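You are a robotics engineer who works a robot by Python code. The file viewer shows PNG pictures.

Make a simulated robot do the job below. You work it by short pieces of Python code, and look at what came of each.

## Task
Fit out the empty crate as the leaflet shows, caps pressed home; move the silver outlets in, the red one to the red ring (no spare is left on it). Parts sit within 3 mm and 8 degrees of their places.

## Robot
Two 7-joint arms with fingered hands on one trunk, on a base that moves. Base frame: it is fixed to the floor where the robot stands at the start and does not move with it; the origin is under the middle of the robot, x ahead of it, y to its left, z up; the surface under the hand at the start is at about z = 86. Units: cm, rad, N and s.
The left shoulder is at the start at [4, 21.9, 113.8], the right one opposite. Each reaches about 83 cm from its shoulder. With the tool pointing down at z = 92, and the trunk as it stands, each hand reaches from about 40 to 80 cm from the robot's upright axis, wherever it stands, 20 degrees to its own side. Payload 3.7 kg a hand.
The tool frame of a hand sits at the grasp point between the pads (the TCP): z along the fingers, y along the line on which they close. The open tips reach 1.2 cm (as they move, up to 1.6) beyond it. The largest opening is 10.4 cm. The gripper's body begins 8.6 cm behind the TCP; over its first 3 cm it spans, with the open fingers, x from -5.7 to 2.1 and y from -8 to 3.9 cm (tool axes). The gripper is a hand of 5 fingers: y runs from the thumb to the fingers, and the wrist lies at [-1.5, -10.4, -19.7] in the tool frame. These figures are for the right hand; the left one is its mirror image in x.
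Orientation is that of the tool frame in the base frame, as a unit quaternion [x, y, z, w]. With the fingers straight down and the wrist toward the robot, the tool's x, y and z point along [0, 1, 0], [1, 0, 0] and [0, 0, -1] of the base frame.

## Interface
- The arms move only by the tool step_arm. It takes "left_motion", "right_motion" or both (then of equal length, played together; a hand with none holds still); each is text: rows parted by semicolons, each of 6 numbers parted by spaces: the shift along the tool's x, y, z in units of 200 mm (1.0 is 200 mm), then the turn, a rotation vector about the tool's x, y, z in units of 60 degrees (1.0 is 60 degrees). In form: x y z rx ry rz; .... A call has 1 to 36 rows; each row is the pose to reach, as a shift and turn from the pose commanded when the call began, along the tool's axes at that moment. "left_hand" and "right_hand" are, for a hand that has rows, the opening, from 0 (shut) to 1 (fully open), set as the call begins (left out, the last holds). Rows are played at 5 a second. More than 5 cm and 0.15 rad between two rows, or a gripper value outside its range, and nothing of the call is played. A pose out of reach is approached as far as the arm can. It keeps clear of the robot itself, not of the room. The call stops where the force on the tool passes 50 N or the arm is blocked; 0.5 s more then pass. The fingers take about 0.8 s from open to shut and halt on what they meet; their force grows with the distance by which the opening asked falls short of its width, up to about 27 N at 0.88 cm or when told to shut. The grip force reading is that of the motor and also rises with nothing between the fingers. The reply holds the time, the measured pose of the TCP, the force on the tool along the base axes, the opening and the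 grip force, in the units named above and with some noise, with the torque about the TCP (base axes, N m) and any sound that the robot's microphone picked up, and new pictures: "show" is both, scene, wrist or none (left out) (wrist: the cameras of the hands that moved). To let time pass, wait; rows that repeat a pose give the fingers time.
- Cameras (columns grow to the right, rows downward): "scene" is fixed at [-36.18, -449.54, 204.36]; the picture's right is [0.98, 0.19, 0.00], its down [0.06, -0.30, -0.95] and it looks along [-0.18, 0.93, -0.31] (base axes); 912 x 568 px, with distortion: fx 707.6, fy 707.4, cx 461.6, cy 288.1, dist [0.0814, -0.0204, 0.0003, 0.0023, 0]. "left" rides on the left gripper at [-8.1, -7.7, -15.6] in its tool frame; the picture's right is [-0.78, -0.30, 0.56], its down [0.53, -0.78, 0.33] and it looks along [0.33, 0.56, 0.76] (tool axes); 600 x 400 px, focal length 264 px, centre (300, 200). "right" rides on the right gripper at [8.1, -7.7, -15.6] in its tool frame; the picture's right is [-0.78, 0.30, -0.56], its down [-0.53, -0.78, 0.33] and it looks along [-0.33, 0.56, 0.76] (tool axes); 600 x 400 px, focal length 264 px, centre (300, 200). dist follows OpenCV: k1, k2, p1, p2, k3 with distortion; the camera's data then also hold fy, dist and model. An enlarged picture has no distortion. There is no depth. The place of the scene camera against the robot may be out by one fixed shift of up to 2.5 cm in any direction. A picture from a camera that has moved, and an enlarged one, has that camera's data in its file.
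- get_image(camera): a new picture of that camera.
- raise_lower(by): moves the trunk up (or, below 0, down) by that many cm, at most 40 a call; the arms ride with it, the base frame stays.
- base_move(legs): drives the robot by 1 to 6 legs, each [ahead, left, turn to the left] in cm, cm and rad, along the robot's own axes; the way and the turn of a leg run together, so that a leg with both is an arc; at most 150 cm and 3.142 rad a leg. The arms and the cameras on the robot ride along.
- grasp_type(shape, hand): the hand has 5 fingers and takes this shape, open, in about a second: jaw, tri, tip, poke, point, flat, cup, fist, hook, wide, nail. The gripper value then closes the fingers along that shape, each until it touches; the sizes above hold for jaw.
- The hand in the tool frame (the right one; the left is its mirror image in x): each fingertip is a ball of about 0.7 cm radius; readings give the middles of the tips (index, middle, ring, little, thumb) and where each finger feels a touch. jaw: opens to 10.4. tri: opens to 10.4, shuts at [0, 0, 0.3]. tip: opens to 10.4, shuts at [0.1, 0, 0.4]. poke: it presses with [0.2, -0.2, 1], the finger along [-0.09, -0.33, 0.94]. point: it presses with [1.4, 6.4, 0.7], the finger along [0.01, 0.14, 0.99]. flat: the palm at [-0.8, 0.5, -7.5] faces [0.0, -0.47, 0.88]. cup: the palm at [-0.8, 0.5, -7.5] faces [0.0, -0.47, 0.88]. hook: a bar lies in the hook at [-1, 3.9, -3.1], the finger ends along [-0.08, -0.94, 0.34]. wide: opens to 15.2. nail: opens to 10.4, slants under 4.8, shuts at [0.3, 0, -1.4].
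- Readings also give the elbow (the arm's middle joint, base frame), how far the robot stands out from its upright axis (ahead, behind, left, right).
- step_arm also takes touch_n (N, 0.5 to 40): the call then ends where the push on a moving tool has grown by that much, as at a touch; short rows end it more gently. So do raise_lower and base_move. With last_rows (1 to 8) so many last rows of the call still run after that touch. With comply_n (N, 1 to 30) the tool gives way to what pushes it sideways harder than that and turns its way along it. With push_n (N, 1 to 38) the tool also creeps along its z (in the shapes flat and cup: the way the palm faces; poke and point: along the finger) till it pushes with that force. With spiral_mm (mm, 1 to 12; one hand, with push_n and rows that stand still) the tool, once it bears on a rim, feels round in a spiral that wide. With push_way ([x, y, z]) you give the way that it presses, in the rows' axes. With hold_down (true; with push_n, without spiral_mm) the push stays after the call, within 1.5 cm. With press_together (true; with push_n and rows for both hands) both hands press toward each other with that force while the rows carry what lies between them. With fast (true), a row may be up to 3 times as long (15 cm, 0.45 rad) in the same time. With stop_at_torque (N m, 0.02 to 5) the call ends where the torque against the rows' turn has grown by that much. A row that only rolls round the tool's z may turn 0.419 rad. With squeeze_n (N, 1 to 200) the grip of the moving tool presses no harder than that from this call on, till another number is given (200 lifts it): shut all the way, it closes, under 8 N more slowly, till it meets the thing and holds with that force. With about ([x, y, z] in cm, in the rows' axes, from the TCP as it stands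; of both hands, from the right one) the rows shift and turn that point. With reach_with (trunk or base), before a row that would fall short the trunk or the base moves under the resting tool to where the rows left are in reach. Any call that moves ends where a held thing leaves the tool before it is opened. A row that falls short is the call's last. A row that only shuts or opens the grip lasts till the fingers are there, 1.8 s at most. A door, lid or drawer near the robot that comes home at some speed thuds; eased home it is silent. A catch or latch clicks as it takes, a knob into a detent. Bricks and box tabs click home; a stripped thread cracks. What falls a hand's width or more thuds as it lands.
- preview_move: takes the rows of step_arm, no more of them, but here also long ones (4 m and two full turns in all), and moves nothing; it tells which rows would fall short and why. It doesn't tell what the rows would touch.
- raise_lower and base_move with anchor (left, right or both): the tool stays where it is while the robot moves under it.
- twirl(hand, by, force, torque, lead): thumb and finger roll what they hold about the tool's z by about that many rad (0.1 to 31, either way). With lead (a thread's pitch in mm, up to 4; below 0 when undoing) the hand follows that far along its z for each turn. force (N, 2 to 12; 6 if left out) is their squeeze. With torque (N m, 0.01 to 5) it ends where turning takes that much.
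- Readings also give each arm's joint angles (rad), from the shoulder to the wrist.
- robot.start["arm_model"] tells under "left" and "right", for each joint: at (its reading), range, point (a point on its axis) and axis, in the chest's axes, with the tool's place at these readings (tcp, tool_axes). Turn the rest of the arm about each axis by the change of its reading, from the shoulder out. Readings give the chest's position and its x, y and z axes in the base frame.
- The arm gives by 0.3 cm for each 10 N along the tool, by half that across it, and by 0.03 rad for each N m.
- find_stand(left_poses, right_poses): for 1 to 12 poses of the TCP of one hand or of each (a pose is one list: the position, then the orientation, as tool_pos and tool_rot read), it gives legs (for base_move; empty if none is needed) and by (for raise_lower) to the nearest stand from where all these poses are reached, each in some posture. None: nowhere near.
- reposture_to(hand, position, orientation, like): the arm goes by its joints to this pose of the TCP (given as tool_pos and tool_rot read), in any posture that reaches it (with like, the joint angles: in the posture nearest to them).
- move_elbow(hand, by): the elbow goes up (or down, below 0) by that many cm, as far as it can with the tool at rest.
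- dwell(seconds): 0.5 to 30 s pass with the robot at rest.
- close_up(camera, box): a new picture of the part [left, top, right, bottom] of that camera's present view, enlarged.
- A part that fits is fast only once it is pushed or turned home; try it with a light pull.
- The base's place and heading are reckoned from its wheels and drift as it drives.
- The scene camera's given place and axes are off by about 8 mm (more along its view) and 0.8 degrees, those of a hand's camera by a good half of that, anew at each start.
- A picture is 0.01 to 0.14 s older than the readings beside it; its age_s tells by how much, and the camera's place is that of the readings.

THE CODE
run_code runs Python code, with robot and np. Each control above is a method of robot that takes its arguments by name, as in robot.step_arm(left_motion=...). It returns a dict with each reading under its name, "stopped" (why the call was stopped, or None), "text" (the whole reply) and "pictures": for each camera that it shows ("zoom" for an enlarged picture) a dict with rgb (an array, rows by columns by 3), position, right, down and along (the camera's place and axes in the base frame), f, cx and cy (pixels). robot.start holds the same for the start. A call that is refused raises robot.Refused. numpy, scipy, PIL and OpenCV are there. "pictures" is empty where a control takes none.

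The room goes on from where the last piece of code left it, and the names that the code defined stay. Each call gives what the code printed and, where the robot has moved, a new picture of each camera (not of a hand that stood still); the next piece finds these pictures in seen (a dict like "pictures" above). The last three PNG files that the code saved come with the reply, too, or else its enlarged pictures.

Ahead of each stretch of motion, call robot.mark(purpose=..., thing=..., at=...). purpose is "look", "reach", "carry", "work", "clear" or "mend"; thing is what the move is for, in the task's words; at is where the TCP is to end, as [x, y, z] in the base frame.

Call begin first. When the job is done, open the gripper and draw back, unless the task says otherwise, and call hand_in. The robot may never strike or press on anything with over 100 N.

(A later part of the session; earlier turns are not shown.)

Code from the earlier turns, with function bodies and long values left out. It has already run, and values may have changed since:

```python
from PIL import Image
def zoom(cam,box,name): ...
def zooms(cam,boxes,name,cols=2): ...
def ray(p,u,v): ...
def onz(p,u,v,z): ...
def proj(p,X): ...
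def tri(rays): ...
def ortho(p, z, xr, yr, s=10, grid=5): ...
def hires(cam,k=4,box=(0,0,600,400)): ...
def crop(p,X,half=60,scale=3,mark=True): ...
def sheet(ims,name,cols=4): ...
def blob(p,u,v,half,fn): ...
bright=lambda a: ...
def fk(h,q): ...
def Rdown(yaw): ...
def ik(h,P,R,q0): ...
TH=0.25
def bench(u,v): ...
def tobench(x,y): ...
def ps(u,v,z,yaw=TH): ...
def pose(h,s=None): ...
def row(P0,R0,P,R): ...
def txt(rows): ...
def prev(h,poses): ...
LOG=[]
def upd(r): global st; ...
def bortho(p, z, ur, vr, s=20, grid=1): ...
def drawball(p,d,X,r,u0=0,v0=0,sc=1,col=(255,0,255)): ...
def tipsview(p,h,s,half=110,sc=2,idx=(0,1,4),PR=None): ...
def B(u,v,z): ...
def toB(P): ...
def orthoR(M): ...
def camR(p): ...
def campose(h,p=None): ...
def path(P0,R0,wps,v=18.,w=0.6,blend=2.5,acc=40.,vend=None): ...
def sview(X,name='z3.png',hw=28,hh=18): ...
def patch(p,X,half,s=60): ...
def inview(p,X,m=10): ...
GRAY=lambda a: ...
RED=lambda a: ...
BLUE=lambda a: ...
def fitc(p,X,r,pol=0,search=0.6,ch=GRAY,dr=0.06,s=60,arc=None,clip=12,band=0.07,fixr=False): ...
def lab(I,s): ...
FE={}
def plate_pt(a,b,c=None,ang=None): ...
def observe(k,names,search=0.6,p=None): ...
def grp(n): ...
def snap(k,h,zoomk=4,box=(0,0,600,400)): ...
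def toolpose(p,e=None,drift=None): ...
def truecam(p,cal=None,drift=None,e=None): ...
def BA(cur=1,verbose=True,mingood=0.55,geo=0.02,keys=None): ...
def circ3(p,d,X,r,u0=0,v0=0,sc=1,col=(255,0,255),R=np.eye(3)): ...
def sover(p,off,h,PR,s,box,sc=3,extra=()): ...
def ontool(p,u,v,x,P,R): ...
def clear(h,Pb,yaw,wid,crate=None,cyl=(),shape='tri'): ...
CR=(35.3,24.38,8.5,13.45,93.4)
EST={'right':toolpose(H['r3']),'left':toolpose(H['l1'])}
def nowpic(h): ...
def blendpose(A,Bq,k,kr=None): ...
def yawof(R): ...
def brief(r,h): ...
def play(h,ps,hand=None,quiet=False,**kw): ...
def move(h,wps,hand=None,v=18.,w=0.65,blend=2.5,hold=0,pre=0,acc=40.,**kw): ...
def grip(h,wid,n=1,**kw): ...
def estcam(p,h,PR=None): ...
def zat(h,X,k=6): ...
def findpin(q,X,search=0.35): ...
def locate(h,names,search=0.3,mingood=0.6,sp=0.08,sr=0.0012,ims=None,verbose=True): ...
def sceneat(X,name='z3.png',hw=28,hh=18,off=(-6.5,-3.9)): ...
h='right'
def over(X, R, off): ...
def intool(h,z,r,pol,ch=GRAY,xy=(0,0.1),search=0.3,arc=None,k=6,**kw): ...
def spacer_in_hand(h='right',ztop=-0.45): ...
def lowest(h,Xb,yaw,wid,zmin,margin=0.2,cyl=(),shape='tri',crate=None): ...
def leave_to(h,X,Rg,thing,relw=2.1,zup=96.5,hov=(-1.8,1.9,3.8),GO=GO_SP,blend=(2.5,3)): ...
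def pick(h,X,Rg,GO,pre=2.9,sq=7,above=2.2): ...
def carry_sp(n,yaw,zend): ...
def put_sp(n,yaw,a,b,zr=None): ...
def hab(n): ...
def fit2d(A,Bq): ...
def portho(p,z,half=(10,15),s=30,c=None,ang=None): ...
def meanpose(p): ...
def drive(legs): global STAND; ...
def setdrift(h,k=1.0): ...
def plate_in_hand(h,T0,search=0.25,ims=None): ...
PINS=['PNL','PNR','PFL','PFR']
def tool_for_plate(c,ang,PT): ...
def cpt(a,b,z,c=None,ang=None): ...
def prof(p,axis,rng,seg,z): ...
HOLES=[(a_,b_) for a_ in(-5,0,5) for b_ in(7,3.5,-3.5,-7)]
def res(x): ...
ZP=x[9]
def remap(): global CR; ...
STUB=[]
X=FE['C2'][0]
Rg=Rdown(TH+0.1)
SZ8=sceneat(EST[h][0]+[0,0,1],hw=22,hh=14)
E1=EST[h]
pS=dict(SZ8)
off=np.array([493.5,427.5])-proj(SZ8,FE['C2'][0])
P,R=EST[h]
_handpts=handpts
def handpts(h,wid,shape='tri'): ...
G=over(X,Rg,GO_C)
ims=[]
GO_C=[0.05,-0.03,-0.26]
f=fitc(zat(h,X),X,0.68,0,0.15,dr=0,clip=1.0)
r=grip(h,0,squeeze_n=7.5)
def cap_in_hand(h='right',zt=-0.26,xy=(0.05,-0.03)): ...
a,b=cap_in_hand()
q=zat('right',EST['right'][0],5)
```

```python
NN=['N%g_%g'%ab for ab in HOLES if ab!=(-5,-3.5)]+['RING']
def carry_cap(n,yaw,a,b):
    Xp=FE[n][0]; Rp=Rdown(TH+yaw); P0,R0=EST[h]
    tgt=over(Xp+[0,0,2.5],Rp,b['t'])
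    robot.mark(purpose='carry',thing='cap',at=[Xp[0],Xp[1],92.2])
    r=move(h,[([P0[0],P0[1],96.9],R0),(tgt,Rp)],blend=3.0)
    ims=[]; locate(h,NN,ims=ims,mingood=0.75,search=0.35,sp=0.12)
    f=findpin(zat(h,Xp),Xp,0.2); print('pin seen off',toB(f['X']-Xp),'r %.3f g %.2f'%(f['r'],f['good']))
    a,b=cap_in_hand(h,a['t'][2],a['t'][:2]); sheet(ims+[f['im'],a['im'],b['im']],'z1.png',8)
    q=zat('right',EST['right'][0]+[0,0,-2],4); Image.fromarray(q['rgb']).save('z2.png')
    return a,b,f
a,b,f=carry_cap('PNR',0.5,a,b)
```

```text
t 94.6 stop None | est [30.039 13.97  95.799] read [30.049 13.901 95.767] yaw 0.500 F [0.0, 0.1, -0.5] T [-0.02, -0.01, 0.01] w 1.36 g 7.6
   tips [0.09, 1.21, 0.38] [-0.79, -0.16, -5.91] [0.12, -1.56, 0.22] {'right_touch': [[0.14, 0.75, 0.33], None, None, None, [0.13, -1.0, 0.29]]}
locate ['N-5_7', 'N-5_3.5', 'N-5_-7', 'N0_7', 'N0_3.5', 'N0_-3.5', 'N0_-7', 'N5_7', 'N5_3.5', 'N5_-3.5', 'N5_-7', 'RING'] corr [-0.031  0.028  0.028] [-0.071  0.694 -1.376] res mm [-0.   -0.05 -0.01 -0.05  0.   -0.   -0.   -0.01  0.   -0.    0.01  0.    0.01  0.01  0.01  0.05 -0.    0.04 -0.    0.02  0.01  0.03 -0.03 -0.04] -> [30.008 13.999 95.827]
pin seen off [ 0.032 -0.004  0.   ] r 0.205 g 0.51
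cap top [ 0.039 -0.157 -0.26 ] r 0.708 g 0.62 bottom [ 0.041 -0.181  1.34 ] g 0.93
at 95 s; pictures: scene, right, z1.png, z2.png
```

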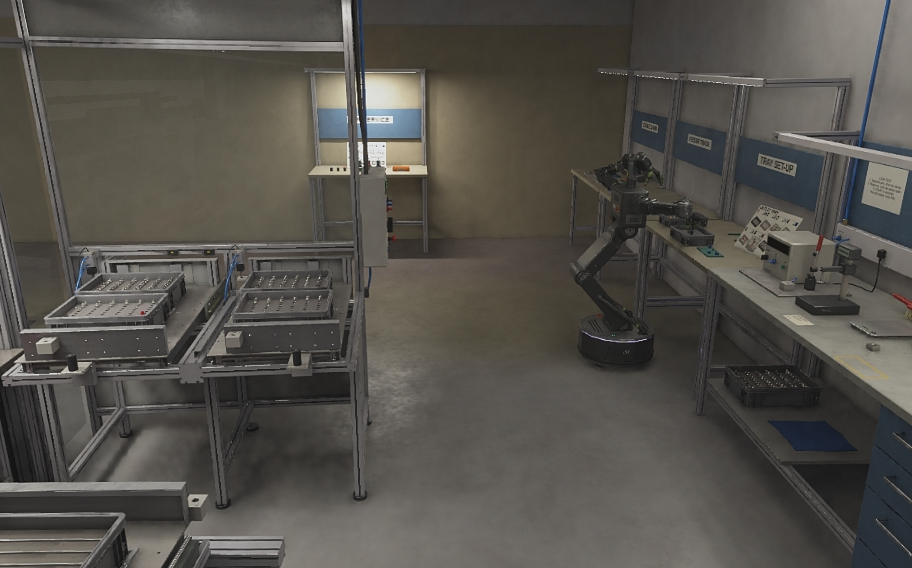

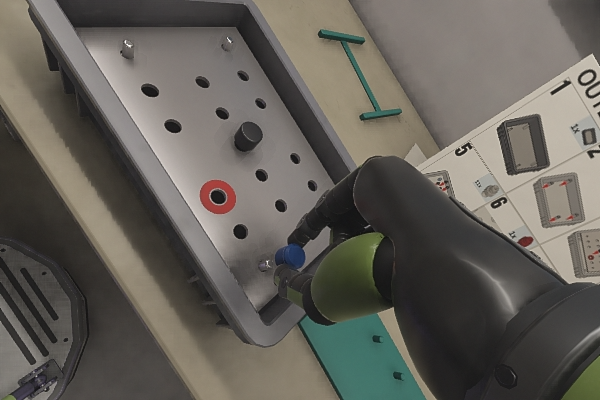

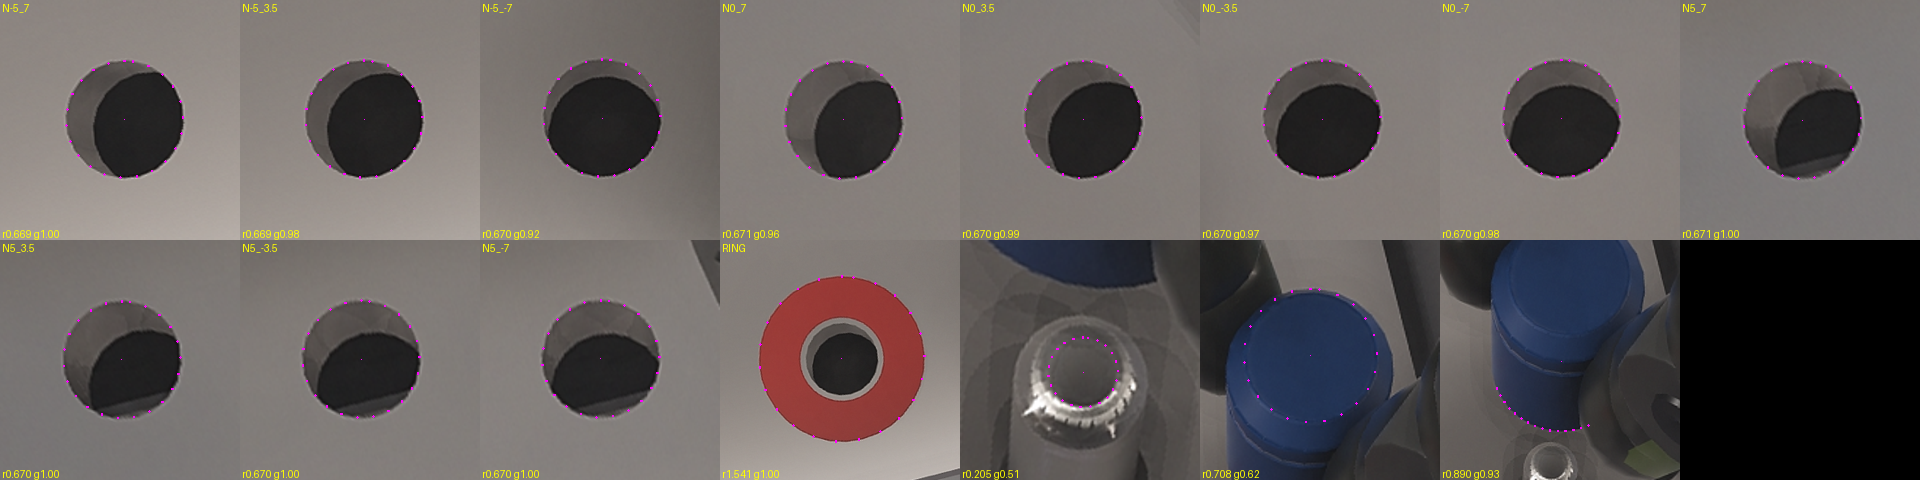

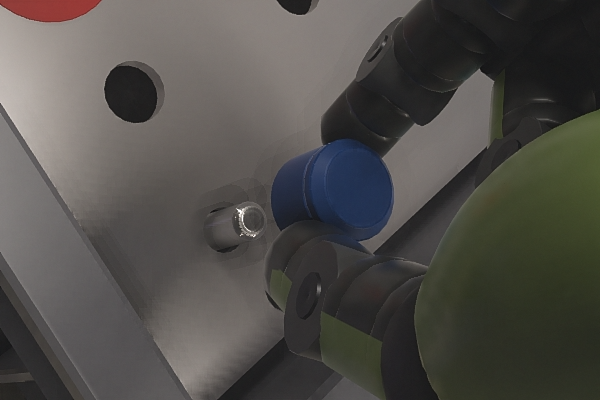

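```python
Xp=FE['PNR'][0]+(f['X']-FE['PNR'][0])*0.8; Rp=Rdown(TH+0.5)
off=b['t'].copy(); T=over(Xp,Rp,off); print(toB(T))
r=move(h,[(T+[0,0,1.5],Rp),([T[0],T[1],ZP+1.34],Rp)],blend=0.3,v=2.5,touch_n=3)
def capstate(h,a,ims=None):
    locate(h,NN,mingood=0.75,search=0.35,sp=0.12,verbose=False)
    a,b=cap_in_hand(h,a['t'][2],a['t'][:2]); P,R=EST[h]
    print('TCP',toB(P),'cap top (at assumed height)',toB(P+R@a['t']))
    q=zat(h,P+[0,0,-0.5],5); Image.fromarray(q['rgb']).save('z2.png'); sheet([a['im'],b['im']],'z1.png'); return a,b
a,b=capstate(h,a); print('pin',toB(Xp))
```

```text
[30.043 13.98  93.33 ]
t 96.8 stop stopped in row 8 (right hand): the force on the tool changed by as much as was asked; the commanded pose now lies on the row's line, as far along as the tool got | est [30.114 13.96  93.031] read [30.114 13.96  93.031] yaw 0.498 F [0.6, 1.6, 0.4] T [0.03, -0.03, -0.02] w 1.35 g 7.7
   tips [0.09, 1.21, 0.38] [-0.79, -0.16, -5.91] [-0.01, -1.53, 0.19] {'right_touch': [[0.16, 0.79, 0.44], None, None, None, [-0.03, -1.1, 0.22]], 'stopped in row 8 (right hand)': "the force on the tool changed by as much as was asked; the commanded pose now lies on the row's line, as far along as the tool got"}
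cap top [ 0.001 -0.145 -0.26 ] r 0.703 g 0.76 bottom [-0.009 -0.142  1.34 ] g 0.92
TCP [30.016 13.974 93.11 ] cap top (at assumed height) [29.889 13.906 93.37 ]
pin [29.865 13.929 91.99 ]
at 97 s; pictures: scene, right, z2.png, z1.png
```

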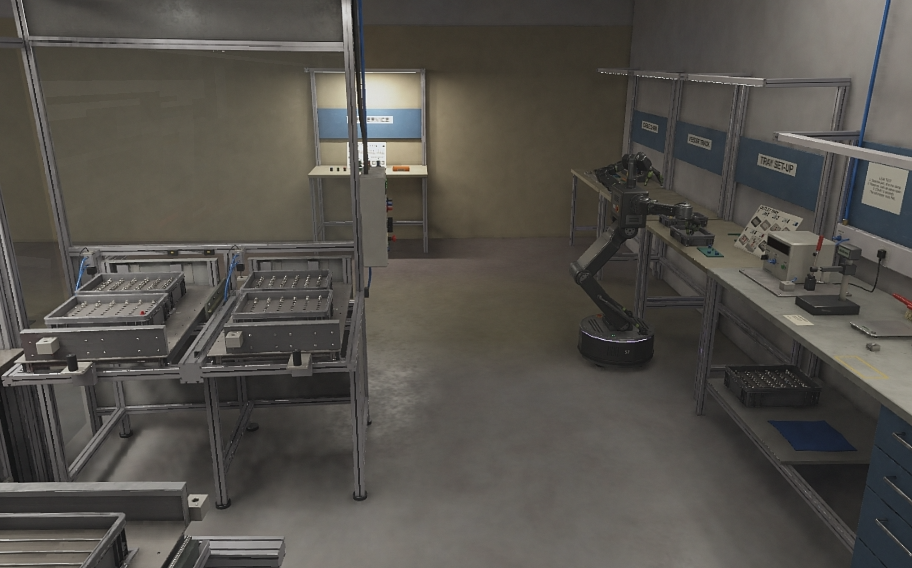

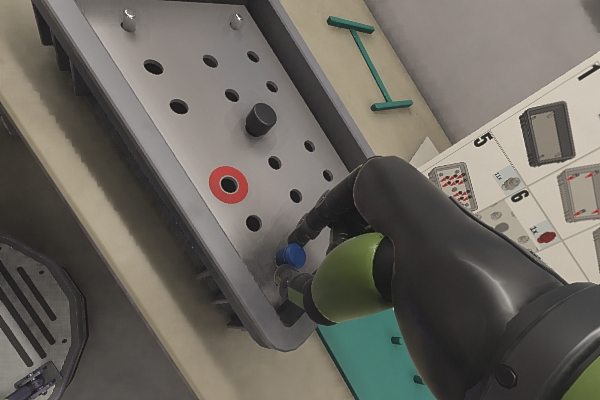

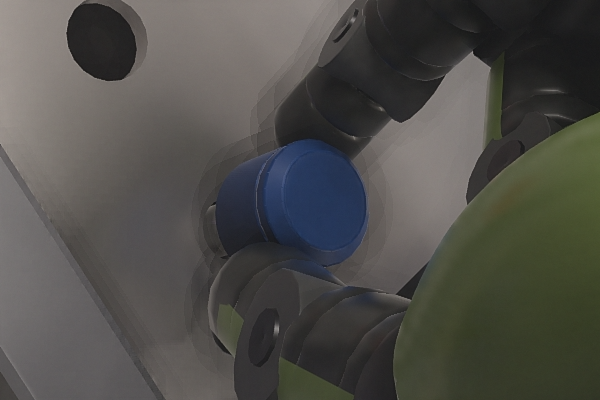

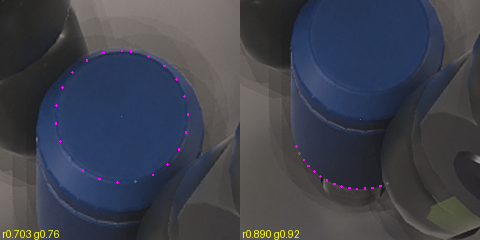

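```python
P,R=EST[h]; robot.mark(purpose='work',thing='cap',at=[P[0],P[1],ZP+1.34])
r=move(h,[([P[0]+0.01,P[1]+0.03,ZP+1.34-0.35],Rp)],v=1.0,pre=1,hand=0,squeeze_n=18,touch_n=14)
print([l for l in r['text'].split('\n') if 'sound' in l or 'heard' in l or 'click' in l])
a,b=capstate(h,a)
```

```text
t 98.8 stop None | est [30.051 13.997 91.862] read [30.147 13.975 91.97 ] yaw 0.506 F [1.1, -0.8, 5.3] T [0.06, -0.03, -0.05] w 0.88 g 17.8
   tips [0.31, 0.88, 0.3] [-0.82, -0.21, -5.83] [-0.07, -1.43, 0.24] {}
[]
cap top [-0.081 -0.057 -0.26 ] r 0.709 g 0.72 bottom [-0.101 -0.096  1.34 ] g 0.92
TCP [30.057 13.955 92.087] cap top (at assumed height) [30.046 13.856 92.347]
at 99 s; pictures: scene, right, z2.png, z1.png
```

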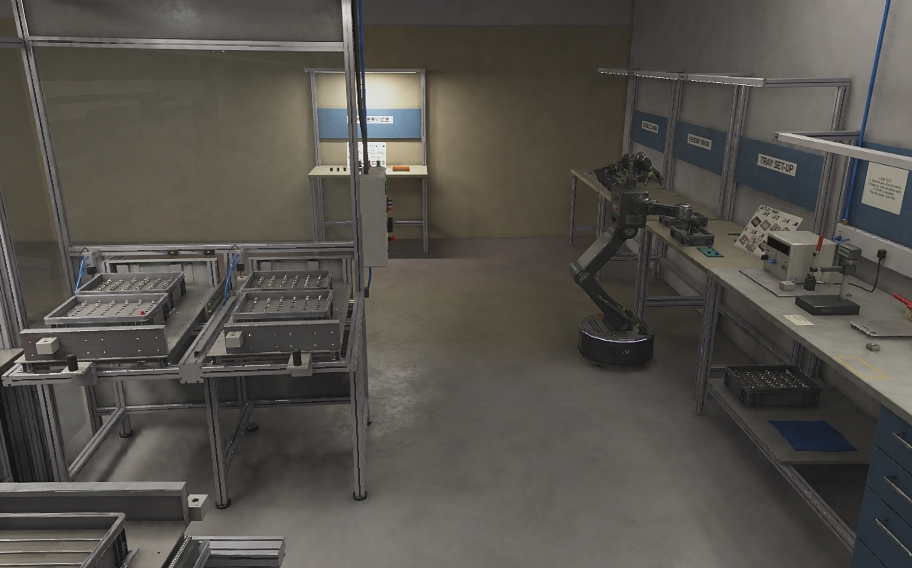

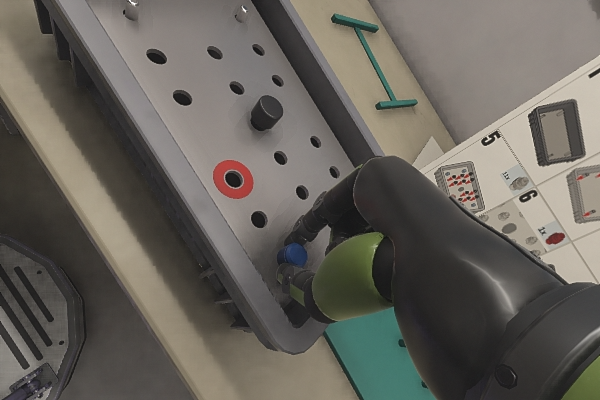

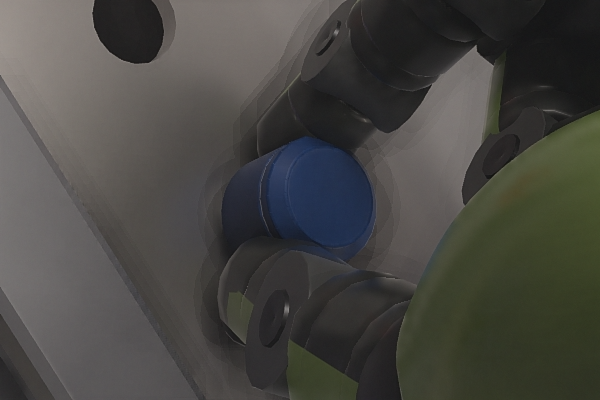

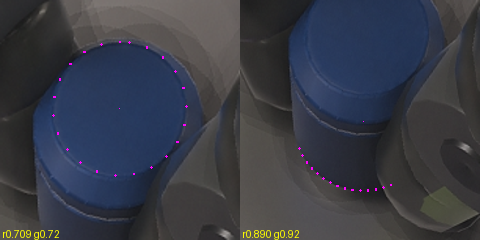

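```python
print(r['text'])
def height_on_axis(q,uv,xy):
    o,d=ray(q,*uv); t=((np.array(xy[:2])-o[:2])@d[:2])/(d[:2]@d[:2]); X=o+t*d; return X[2],float(np.cross(np.r_[d[:2]/np.linalg.norm(d[:2]),0],np.r_[X[:2]-np.array(xy[:2]),0])[2])
print('top',height_on_axis(a['q'],a['uv'],Xp),'bottom',height_on_axis(b['q'],b['uv'],Xp),'plate',ZP)
p=sceneat(EST[h][0]+[0,0,1],hw=22,hh=14)
q=zat(h,EST[h][0],6); Image.fromarray(np.clip(q['rgb']*1.8,0,255).astype(np.uint8)).resize((1200,800),Image.BICUBIC).save('z2.png')
```

```text
time: 98.8
left_tool_pos: [4.48, 82.12, 114.65]
left_tool_rot: [0.613, 0.79, -0.001, 0.001]
left_contact_force: [-0.1, 0.7, 0.6]
left_ft_torque: [0.01, 0.0, 0.02]
left_grip_width: 10.39
left_grasp_force: 0.1
left_shape: jaw
left_fingertips: [[-0.63, 5.77, 0.27], [1.11, 5.89, 0.44], [2.79, 5.99, -0.07], [4.25, 5.73, -1.96], [0.04, -5.83, 0.13]]
left_joint angles: [0.934, 1.941, -0.429, 1.852, 1.885, -1.363, 0.117]
left_elbow: [-31.53, 75.87, 121.55]
right_tool_pos: [25.77, 20.88, 92.05]
right_tool_rot: [0.397, 0.918, 0.002, 0.002]
right_contact_force: [1.1, -0.8, 5.3]
right_ft_torque: [0.06, -0.03, -0.05]
right_grip_width: 0.88
right_grasp_force: 17.8
right_shape: tip
right_fingertips: [[0.31, 0.88, 0.3], [-0.82, -0.21, -5.83], [-2.56, -0.38, -6.62], [-3.81, -0.53, -7.01], [-0.07, -1.43, 0.24]]
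right_joint angles: [1.677, 1.114, -1.773, 2.395, -2.135, 1.03, -2.194]
right_elbow: [16.12, -16.76, 114.66]
right joints allow a turn about the tool's z of: [5.585, -0.349]
trunk travel left (down, up): [-37.5, 9.7]
robot x, y, heading: [-15.61, 26.49, 0.248]
stands out: [43.6, 36.1, 58.3, 55.8]
chest position: [-15.58, 26.65, 113.65]
chest axes: [[0.9687, 0.2484, 0.0002], [-0.2484, 0.9687, -0.0007], [-0.0003, 0.0006, 1.0]]
top (np.float64(92.62285572395372), -0.008102818912121303) bottom (np.float64(91.0406235576572), -0.04687789853316068) plate 90.85346777550124
at 99 s; pictures: z3.png, z2.png
```

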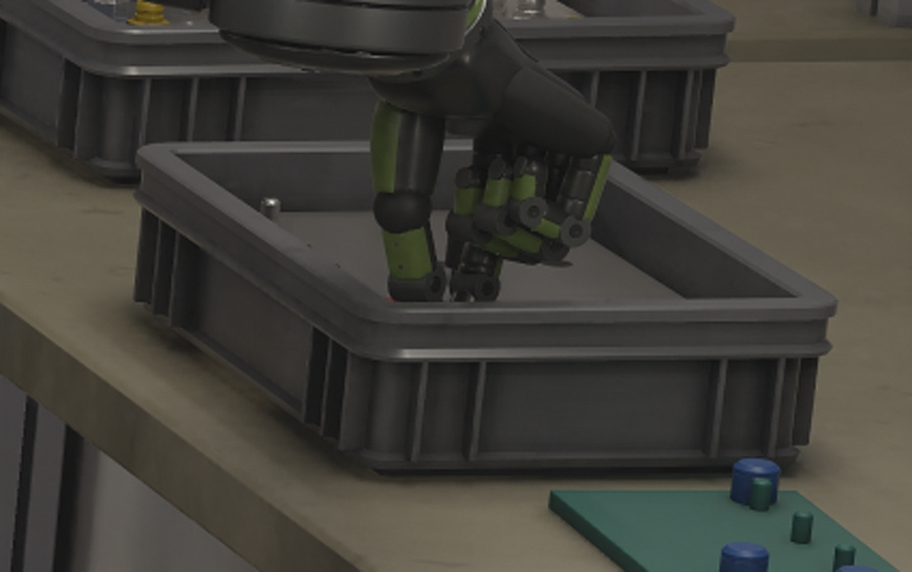

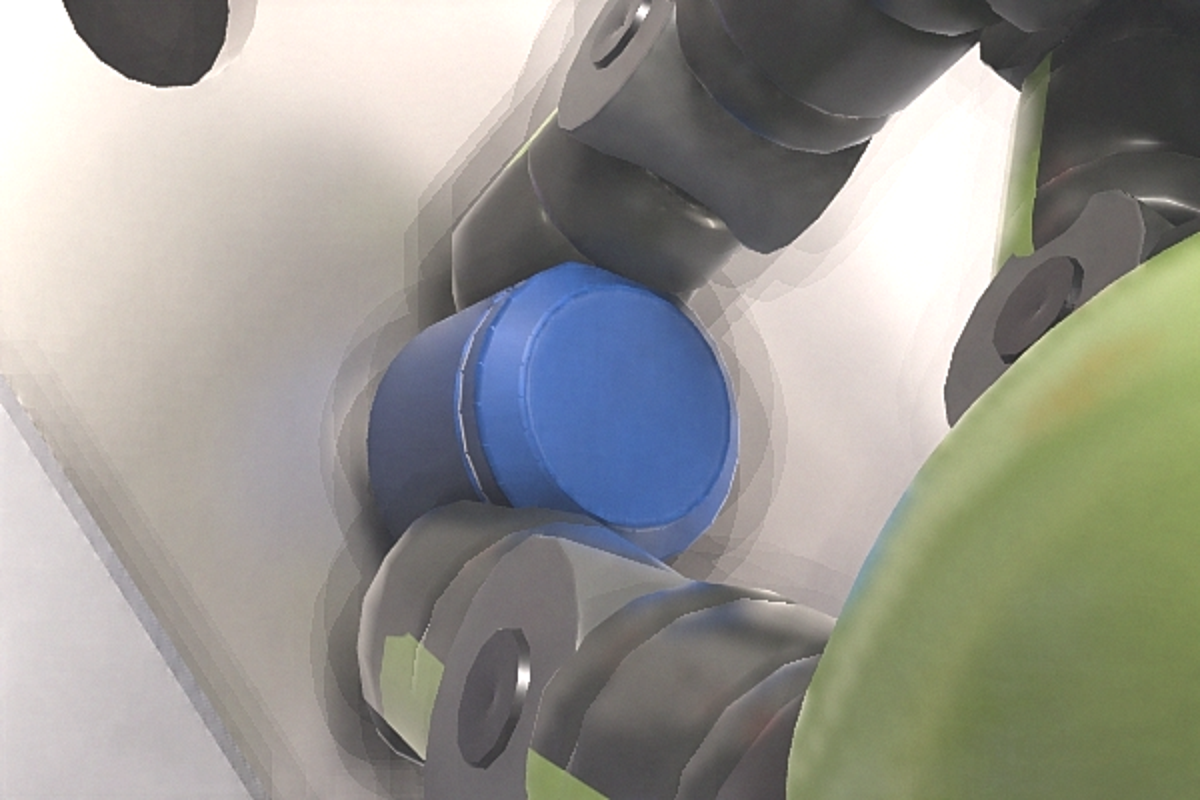

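```python
GO_C=[0.04,-0.13,-0.26]
X=FE['C1'][0]; Rg=Rdown(TH+0.15)
P,R=EST[h]; EST[h]=(P-[0,0,0.17],R)   # the aim lies a little below the loaded hand
r=leave_to(h,X,Rg,'cap',relw=2.3,zup=96.0,hov=(-1.5,1.7,4.2),GO=GO_C)
def findcap(q,X,search=0.3):
    best=None
    for pol,clip in((1,12),(1,2),(0,1.0)):
        f=fitc(q,X,0.68,pol,search,dr=0,clip=clip)
        if abs(f['r']-0.685)<0.03 and (best is None or f['good']>best['good']): best=f
    return best or f
ims=[]; locate(h,['RING','N0_-7','N5_-7','N5_-3.5','N-5_-7','N0_-3.5'],sp=0.15,mingood=0.75)
f=findcap(zat(h,X),X); print(toB(f['X']-X),f['good'],f['r']); f['im'].save('z1.png')
Xc=FE['PNR'][0]+[0,0,0.6]; q=zat(h,Xc); g=findcap(q,Xc); print('first cap top',height_on_axis(q,g['uv'],Xp),g['good']); Image.fromarray(q['rgb']).save('z2.png')
```

```text
t 103.2 stop None | est [37.394  5.214 92.47 ] read [37.339  5.239 92.436] yaw 0.148 F [0.4, 0.0, -0.5] T [0.03, -0.03, -0.02] w 1.5 g 0.7
   tips [0.08, 1.47, 0.35] [-0.84, -0.39, -4.89] [-0.01, -1.62, 0.31] {'right_touch': [[0.04, 0.92, 0.37], None, None, None, [-0.01, -0.85, 0.29]]}
locate ['N0_-7', 'N5_-7', 'N5_-3.5', 'N-5_-7', 'N0_-3.5'] corr [-0.165 -0.037  0.025] [-0.213  0.511 -2.341] res mm [-0.03 -0.02  0.03  0.05  0.1   0.07 -0.13 -0.07  0.02 -0.02] -> [37.229  5.177 92.495]
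[-0.165 -0.249  0.   ] 0.34444444444444444 0.6651852750863824
first cap top (np.float64(94.2512235210277), 0.3065224863448692) 0.2
at 103 s; pictures: scene, right, z1.png, z2.png
```

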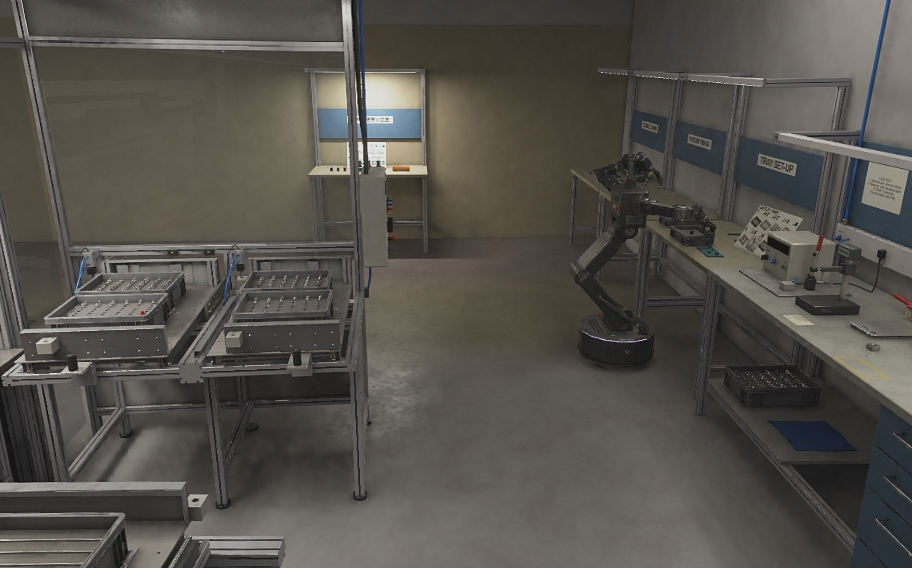

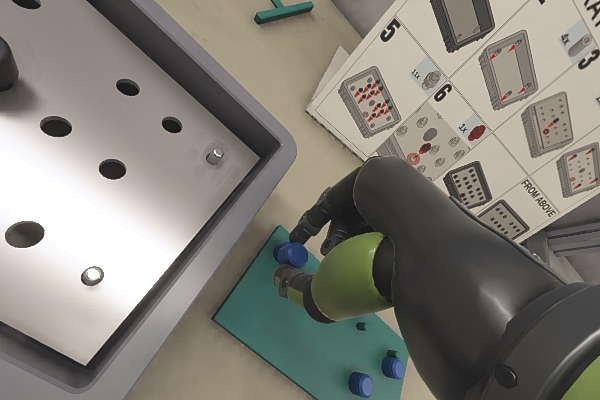

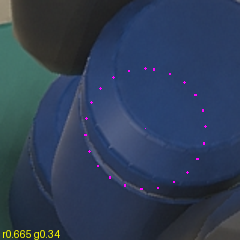

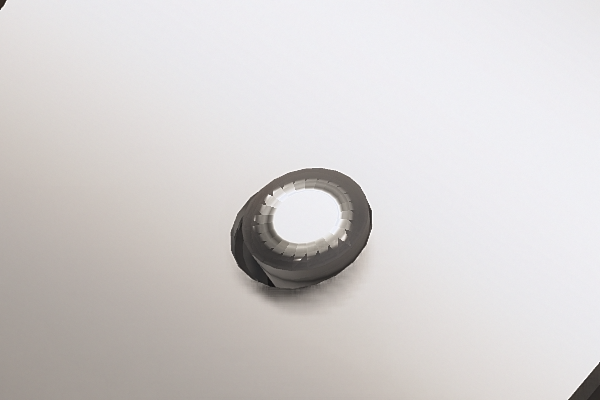

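```python
for L_ in LOG[-4:]:
    print({k:v for k,v in L_.items() if k.startswith('right') and 'joint' not in k and 'elbow' not in k or k in('time','stopped')})
q=zat(h,EST[h][0],5); Image.fromarray(np.clip(q['rgb']*1.6,0,255).astype(np.uint8)).resize((1200,800),Image.BICUBIC).save('z2.png')
p=sceneat(EST[h][0]+[0,0,1],hw=22,hh=14)
a,b=cap_in_hand(h,-0.26,(0,0)); sheet([a['im'],b['im']],'z1.png')
```

```text
{'stopped': "stopped in row 8 (right hand): the force on the tool changed by as much as was asked; the commanded pose now lies on the row's line, as far along as the tool got", 'time': 96.8, 'right_tool_pos': [25.73, 20.89, 93.0], 'right_tool_rot': [0.4, 0.917, -0.001, -0.001], 'right_contact_force': [0.6, 1.6, 0.4], 'right_ft_torque': [0.03, -0.03, -0.02], 'right_grip_width': 1.35, 'right_grasp_force': 7.7, 'right_shape': 'tip', 'right_fingertips': [[0.09, 1.21, 0.38], [-0.79, -0.16, -5.91], [-2.62, -0.39, -6.64], [-3.7, -0.63, -7.14], [-0.01, -1.53, 0.19]], 'right_touch': [[0.16, 0.79, 0.44], None, None, None, [-0.03, -1.1, 0.22]]}
{'stopped': None, 'time': 98.8, 'right_tool_pos': [25.77, 20.88, 92.05], 'right_tool_rot': [0.397, 0.918, 0.002, 0.002], 'right_contact_force': [1.1, -0.8, 5.3], 'right_ft_torque': [0.06, -0.03, -0.05], 'right_grip_width': 0.88, 'right_grasp_force': 17.8, 'right_shape': 'tip', 'right_fingertips': [[0.31, 0.88, 0.3], [-0.82, -0.21, -5.83], [-2.56, -0.38, -6.62], [-3.81, -0.53, -7.01], [-0.07, -1.43, 0.24]]}
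{'stopped': None, 'time': 100.8, 'right_tool_pos': [25.82, 20.81, 91.93], 'right_tool_rot': [0.396, 0.918, 0.001, 0.001], 'right_contact_force': [1.8, 1.0, 1.9], 'right_mean force': [0.5, 0.48, 1.44], 'right_ft_torque': [0.0, 0.02, 0.04], 'right_grip_width': 2.94, 'right_grasp_force': 9.1, 'right_shape': 'tip', 'right_fingertips': [[0.06, 2.01, 0.39], [-0.89, -0.38, -4.77], [-2.54, -0.69, -5.64], [-3.59, -0.83, -6.17], [0.12, -2.2, 0.32]], 'right_touch': [[0.34, 2.08, 1.24], None, None, None, [0.41, -3.93, -1.55]]}
{'stopped': None, 'time': 103.2, 'right_tool_pos': [34.74, 14.19, 92.44], 'right_tool_rot': [0.554, 0.832, -0.001, 0.001], 'right_contact_force': [0.4, 0.0, -0.5], 'right_ft_torque': [0.03, -0.03, -0.02], 'right_grip_width': 1.5, 'right_grasp_force': 0.7, 'right_shape': 'tip', 'right_fingertips': [[0.08, 1.47, 0.35], [-0.84, -0.39, -4.89], [-2.54, -0.7, -5.72], [-3.53, -0.82, -6.35], [-0.01, -1.62, 0.31]], 'right_touch': [[0.04, 0.92, 0.37], None, None, None, [-0.01, -0.85, 0.29]]}
cap top [-0.133  0.011 -0.26 ] r 0.699 g 0.78 bottom [-0.135 -0.014  1.34 ] g 0.73
at 103 s; pictures: z2.png, z3.png, z1.png
```

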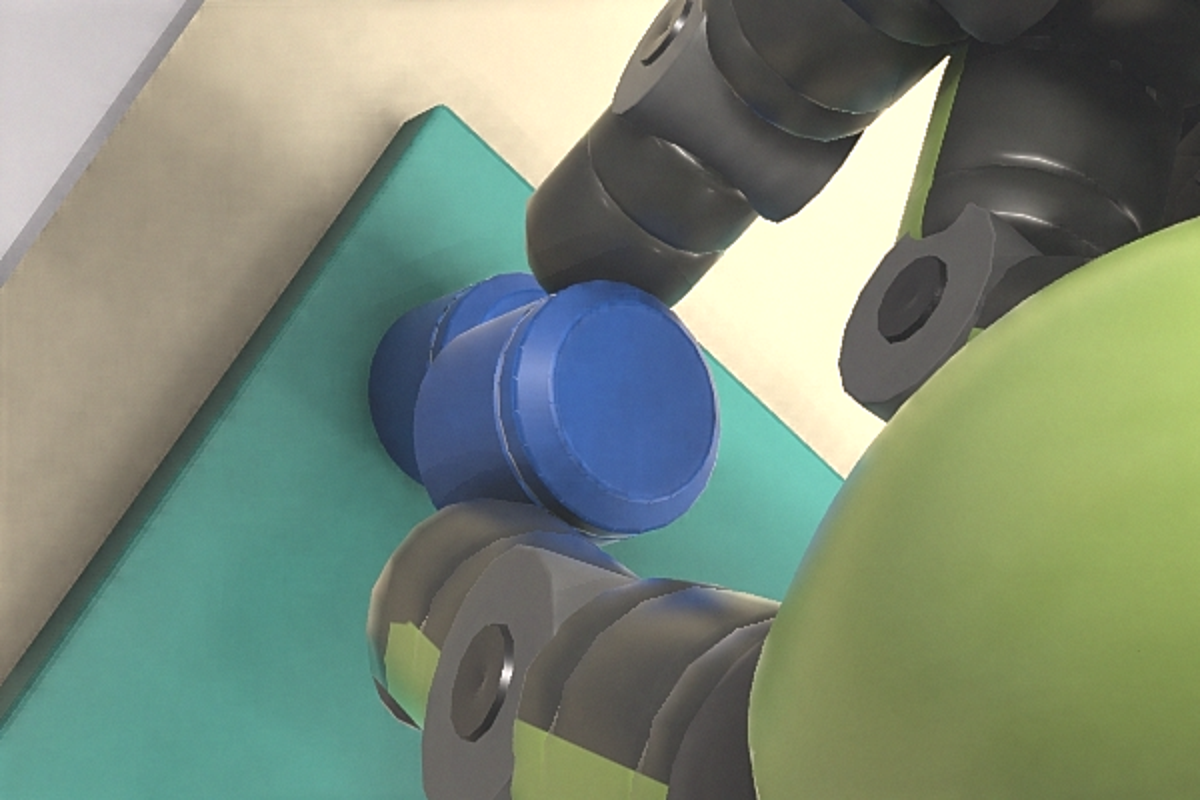

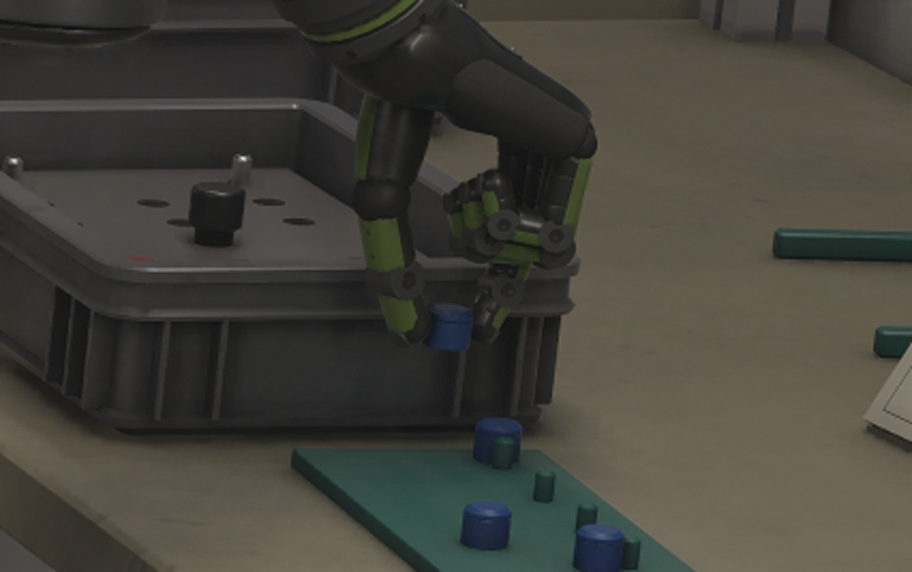

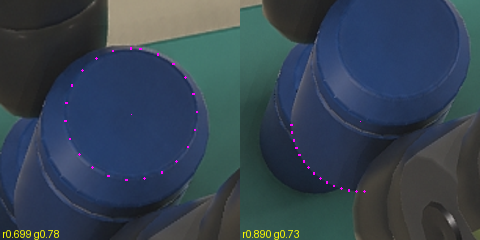

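```python
robot.mark(purpose='mend',thing='cap',at=list(EST[h][0]))
r=grip(h,0,squeeze_n=6.5)
a,b=cap_in_hand(h,-0.3,(-0.05,-0.1))
SZ9=sceneat(EST[h][0]+[0,0,-1.5],hw=22,hh=14)
c=proj(SZ9,FE['C1'][0]); print(c)
Image.fromarray(np.clip(SZ9['rgb'][200:440,380:620]*1.6,0,255).astype(np.uint8)).resize((960,960),Image.BICUBIC).save('z2.png')
ims=[]; locate(h,['RING','N0_-7','N5_-7','N5_-3.5','N-5_-7','N0_-3.5'],sp=0.1,mingood=0.75)
E2=EST[h]; locate(h,['C3','C4'],sp=0.1); E1=EST[h]
```

```text
t 103.8 stop None | est [37.246  5.193 92.489] read [37.344  5.281 92.453] yaw 0.148 F [-0.4, -0.5, 0.0] T [-0.02, -0.01, 0.02] w 1.42 g 6.2
   tips [0.13, 1.27, 0.46] [-0.97, -0.3, -5.18] [-0.01, -1.47, 0.29] {'left_mean force': [-0.14, -0.28, 0.09], 'right_mean force': [0.14, -0.53, -0.04], 'right_touch': [[0.11, 0.84, 0.43], None, None, None, [0.05, -0.9, 0.31]]}
cap top [-0.12  -0.057 -0.3  ] r 0.699 g 0.76 bottom [-0.117 -0.061  1.3  ] g 0.70
[614.016 419.811]
locate ['N0_-7', 'N5_-7', 'N5_-3.5', 'N-5_-7', 'N0_-3.5'] corr [-0.018  0.027  0.028] [-0.064  0.251 -0.963] res mm [-0.   -0.01  0.02  0.02  0.04  0.04 -0.06 -0.04  0.   -0.01] -> [37.228  5.22  92.517]
locate ['C3', 'C4'] corr [ 0.056 -0.004 -0.033] [ 0.062 -0.048 -0.285] res mm [ 0.01 -0.08 -0.01  0.08] -> [37.284  5.216 92.484]
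at 104 s; pictures: scene, z3.png, z2.png
```

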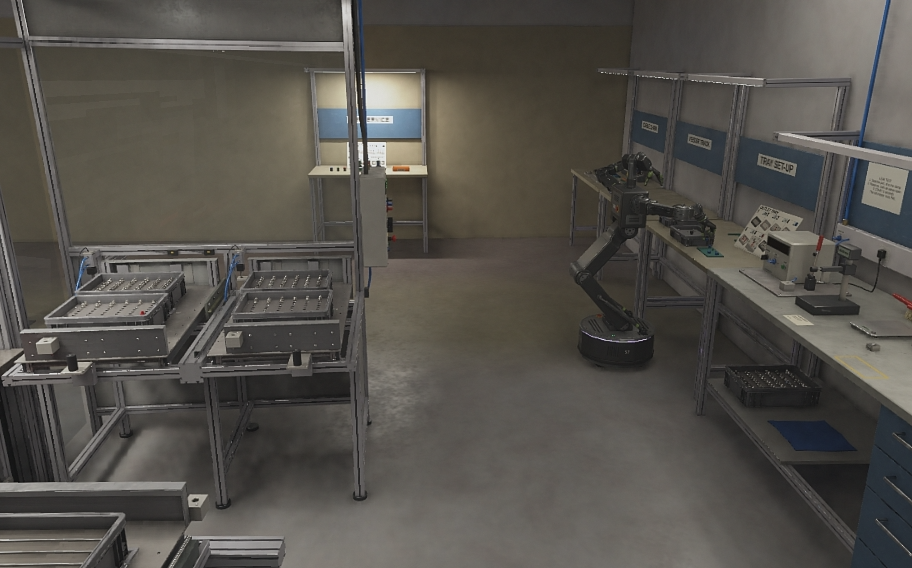

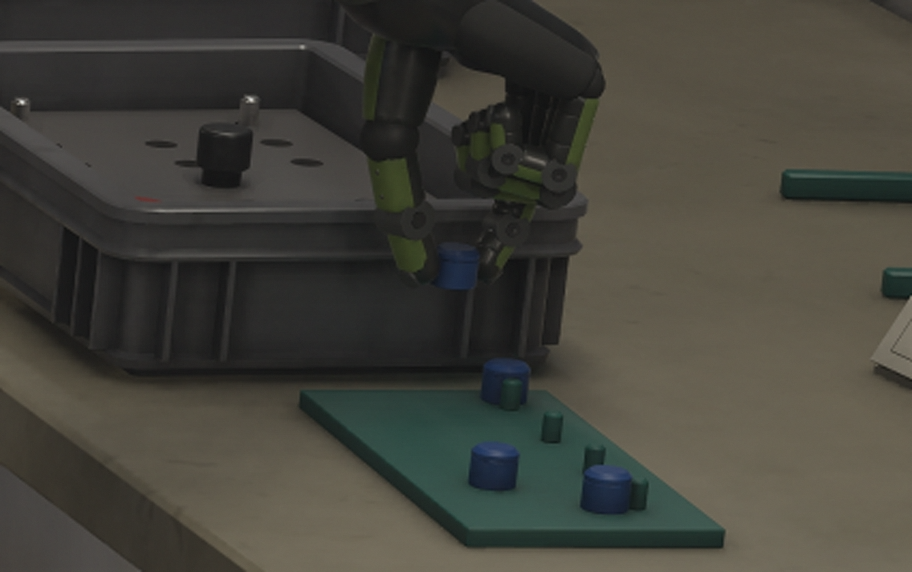

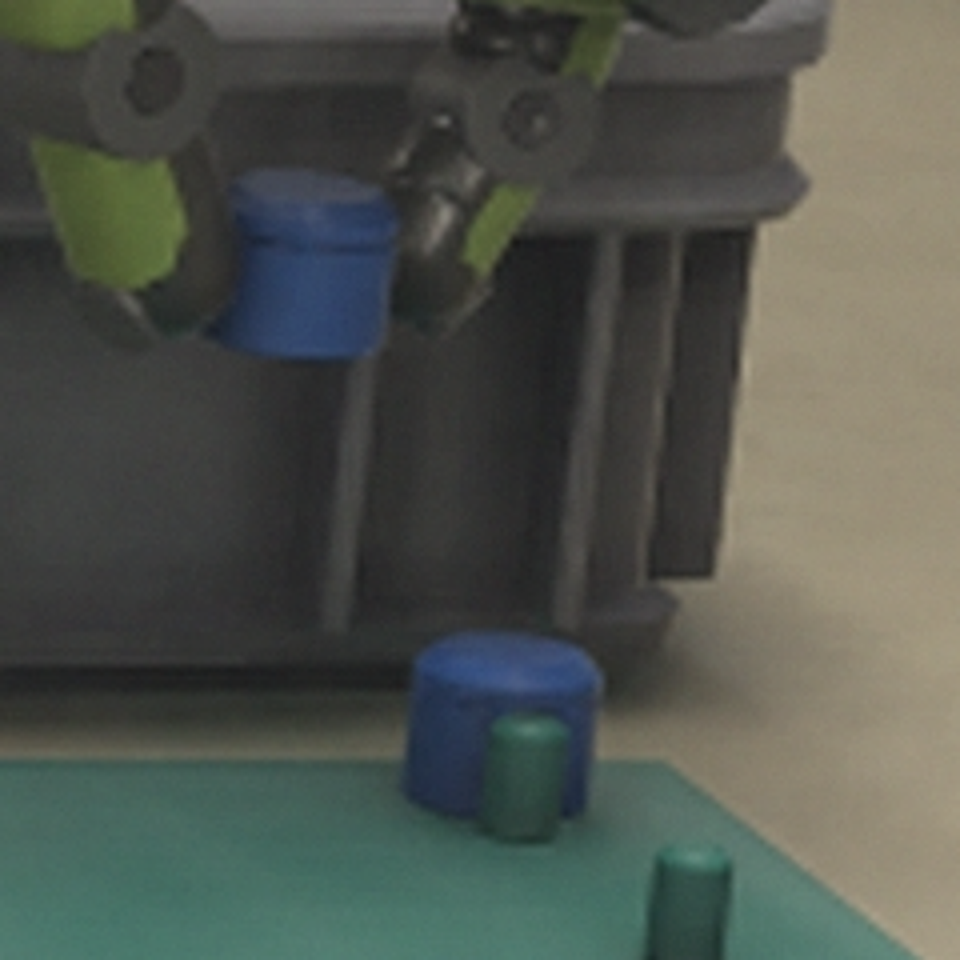

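```python
pS=dict(SZ9); off=np.array([507,362.5])-proj(SZ9,FE['C1'][0]); pS['cx']+=off[0]; pS['cy']+=off[1]
Xt,e=tri([ray(pS,457,246.75),ray(estcam(a['q'],h),*a['uv'])]); P,R=EST[h]; tt=R.T@(Xt-P); print(tt,e)
a,b=cap_in_hand(h,tt[2],tt[:2]); EST[h]=E2
a,b,f=carry_cap('PFR',0.5,a,b)
```

```text
[-0.119 -0.05  -0.321] [0.016042381583672504, 0.01604238158364576]
cap top [-0.11  -0.066 -0.321] r 0.698 g 0.80 bottom [-0.108 -0.069  1.279] g 0.65
t 106.5 stop None | est [39.913 14.044 95.688] read [39.978 14.055 95.606] yaw 0.498 F [-0.7, -0.5, 0.1] T [-0.03, 0.0, -0.01] w 1.38 g 6.6
   tips [0.13, 1.27, 0.46] [-0.88, -0.16, -5.94] [-0.01, -1.47, 0.29] {'right_touch': [[-0.09, 0.75, 0.38], None, None, None, [0.15, -0.92, 0.27]]}
locate ['N-5_3.5', 'N-5_-7', 'N0_7', 'N0_3.5', 'N0_-3.5', 'N0_-7', 'N5_7', 'N5_3.5', 'N5_-3.5', 'N5_-7', 'RING'] corr [-0.091  0.004  0.011] [ 0.128  1.055 -2.359] res mm [-0.05 -0.11  0.01  0.03  0.   -0.05  0.02 -0.04  0.    0.01 -0.    0.02  0.02  0.07  0.    0.05 -0.02  0.06 -0.02  0.05  0.03 -0.08] -> [39.822 14.048 95.699]
pin seen off [-0.002 -0.107  0.   ] r 0.218 g 0.41
cap top [-0.123 -0.036 -0.321] r 0.712 g 0.69 bottom [-0.108 -0.052  1.279] g 0.82
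at 106 s; pictures: scene, right, z1.png, z2.png
```

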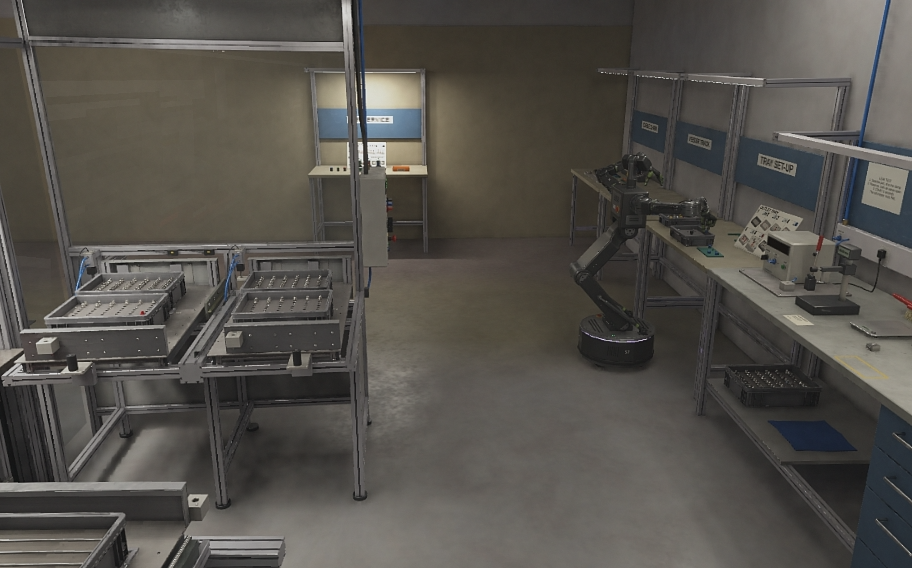

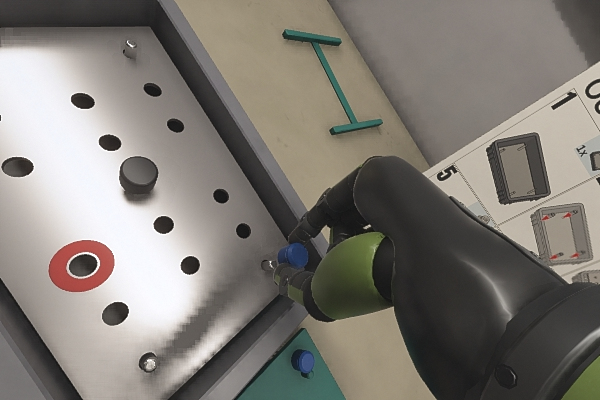

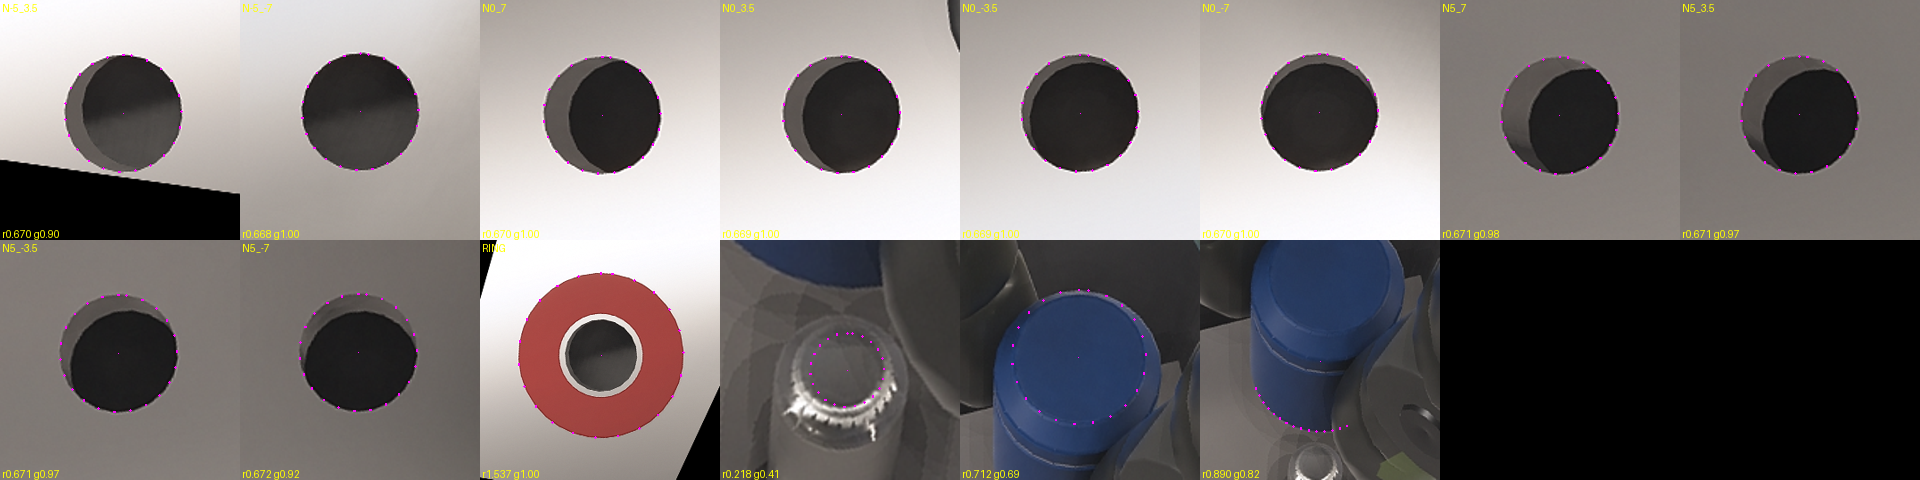

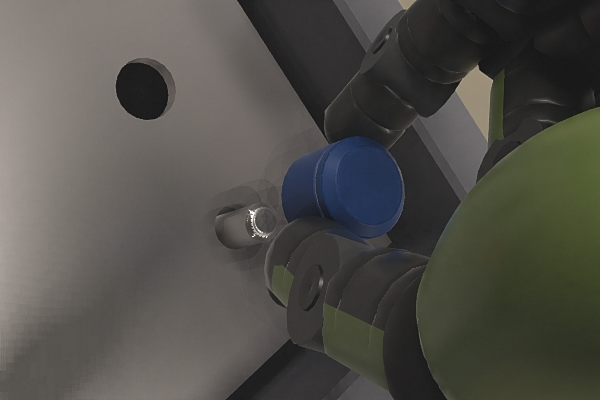

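```python
PINXY={}
def put_cap(n,yaw,a,b,f,k=0.85,zb=91.2):
    Xp=FE[n][0]+(f['X']-FE[n][0])*k; Rp=Rdown(TH+yaw); PINXY[n]=Xp
    T=over(Xp,Rp,b['t'])
    r=move(h,[(T+[0,0,1.3],Rp),([T[0],T[1],zb+b['t'][2]],Rp)],blend=0.3,v=2.5,touch_n=6)
    a,b=capstate(h,a); print('pin',toB(Xp),'cap bottom on axis',height_on_axis(b['q'],b['uv'],Xp)); return r,a,b
r,a,b=put_cap('PFR',0.5,a,b,f)
if not r['stopped']:
    robot.mark(purpose='clear',thing='cap',at=list(EST[h][0]+[0,0,3.5]))
    r=grip(h,2.5)
```

```text
t 108.3 stop None | est [39.851 13.936 92.459] read [39.959 13.951 92.345] yaw 0.507 F [0.3, 0.2, 0.7] T [0.06, -0.01, 0.03] w 1.37 g 6.7
   tips [0.13, 1.27, 0.46] [-0.88, -0.16, -5.94] [0.15, -1.54, 0.31] {'right_touch': [[0.01, 0.94, 0.42], None, None, None, [0.08, -0.88, 0.32]]}
cap top [-0.115 -0.037 -0.321] r 0.695 g 0.78 bottom [-0.095 -0.031  1.279] g 0.83
TCP [39.842 13.875 92.492] cap top (at assumed height) [39.865 13.757 92.813]
pin [39.837 13.814 91.99 ] cap bottom on axis (np.float64(91.26792474518149), -0.027876633802289965)
t 109.6 stop None | est [39.858 13.883 92.472] read [39.952 13.929 92.363] yaw 0.507 F [1.6, -0.2, 0.0] T [0.01, 0.01, 0.0] w 2.45 g 0.0
   tips [0.04, 1.94, 0.42] [-0.87, -0.43, -5.22] [-0.01, -1.99, 0.31] {'left_mean force': [0.03, 0.15, 0.04], 'right_mean force': [0.07, 0.06, -0.15]}
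at 110 s; pictures: scene, right, z2.png, z1.png
```

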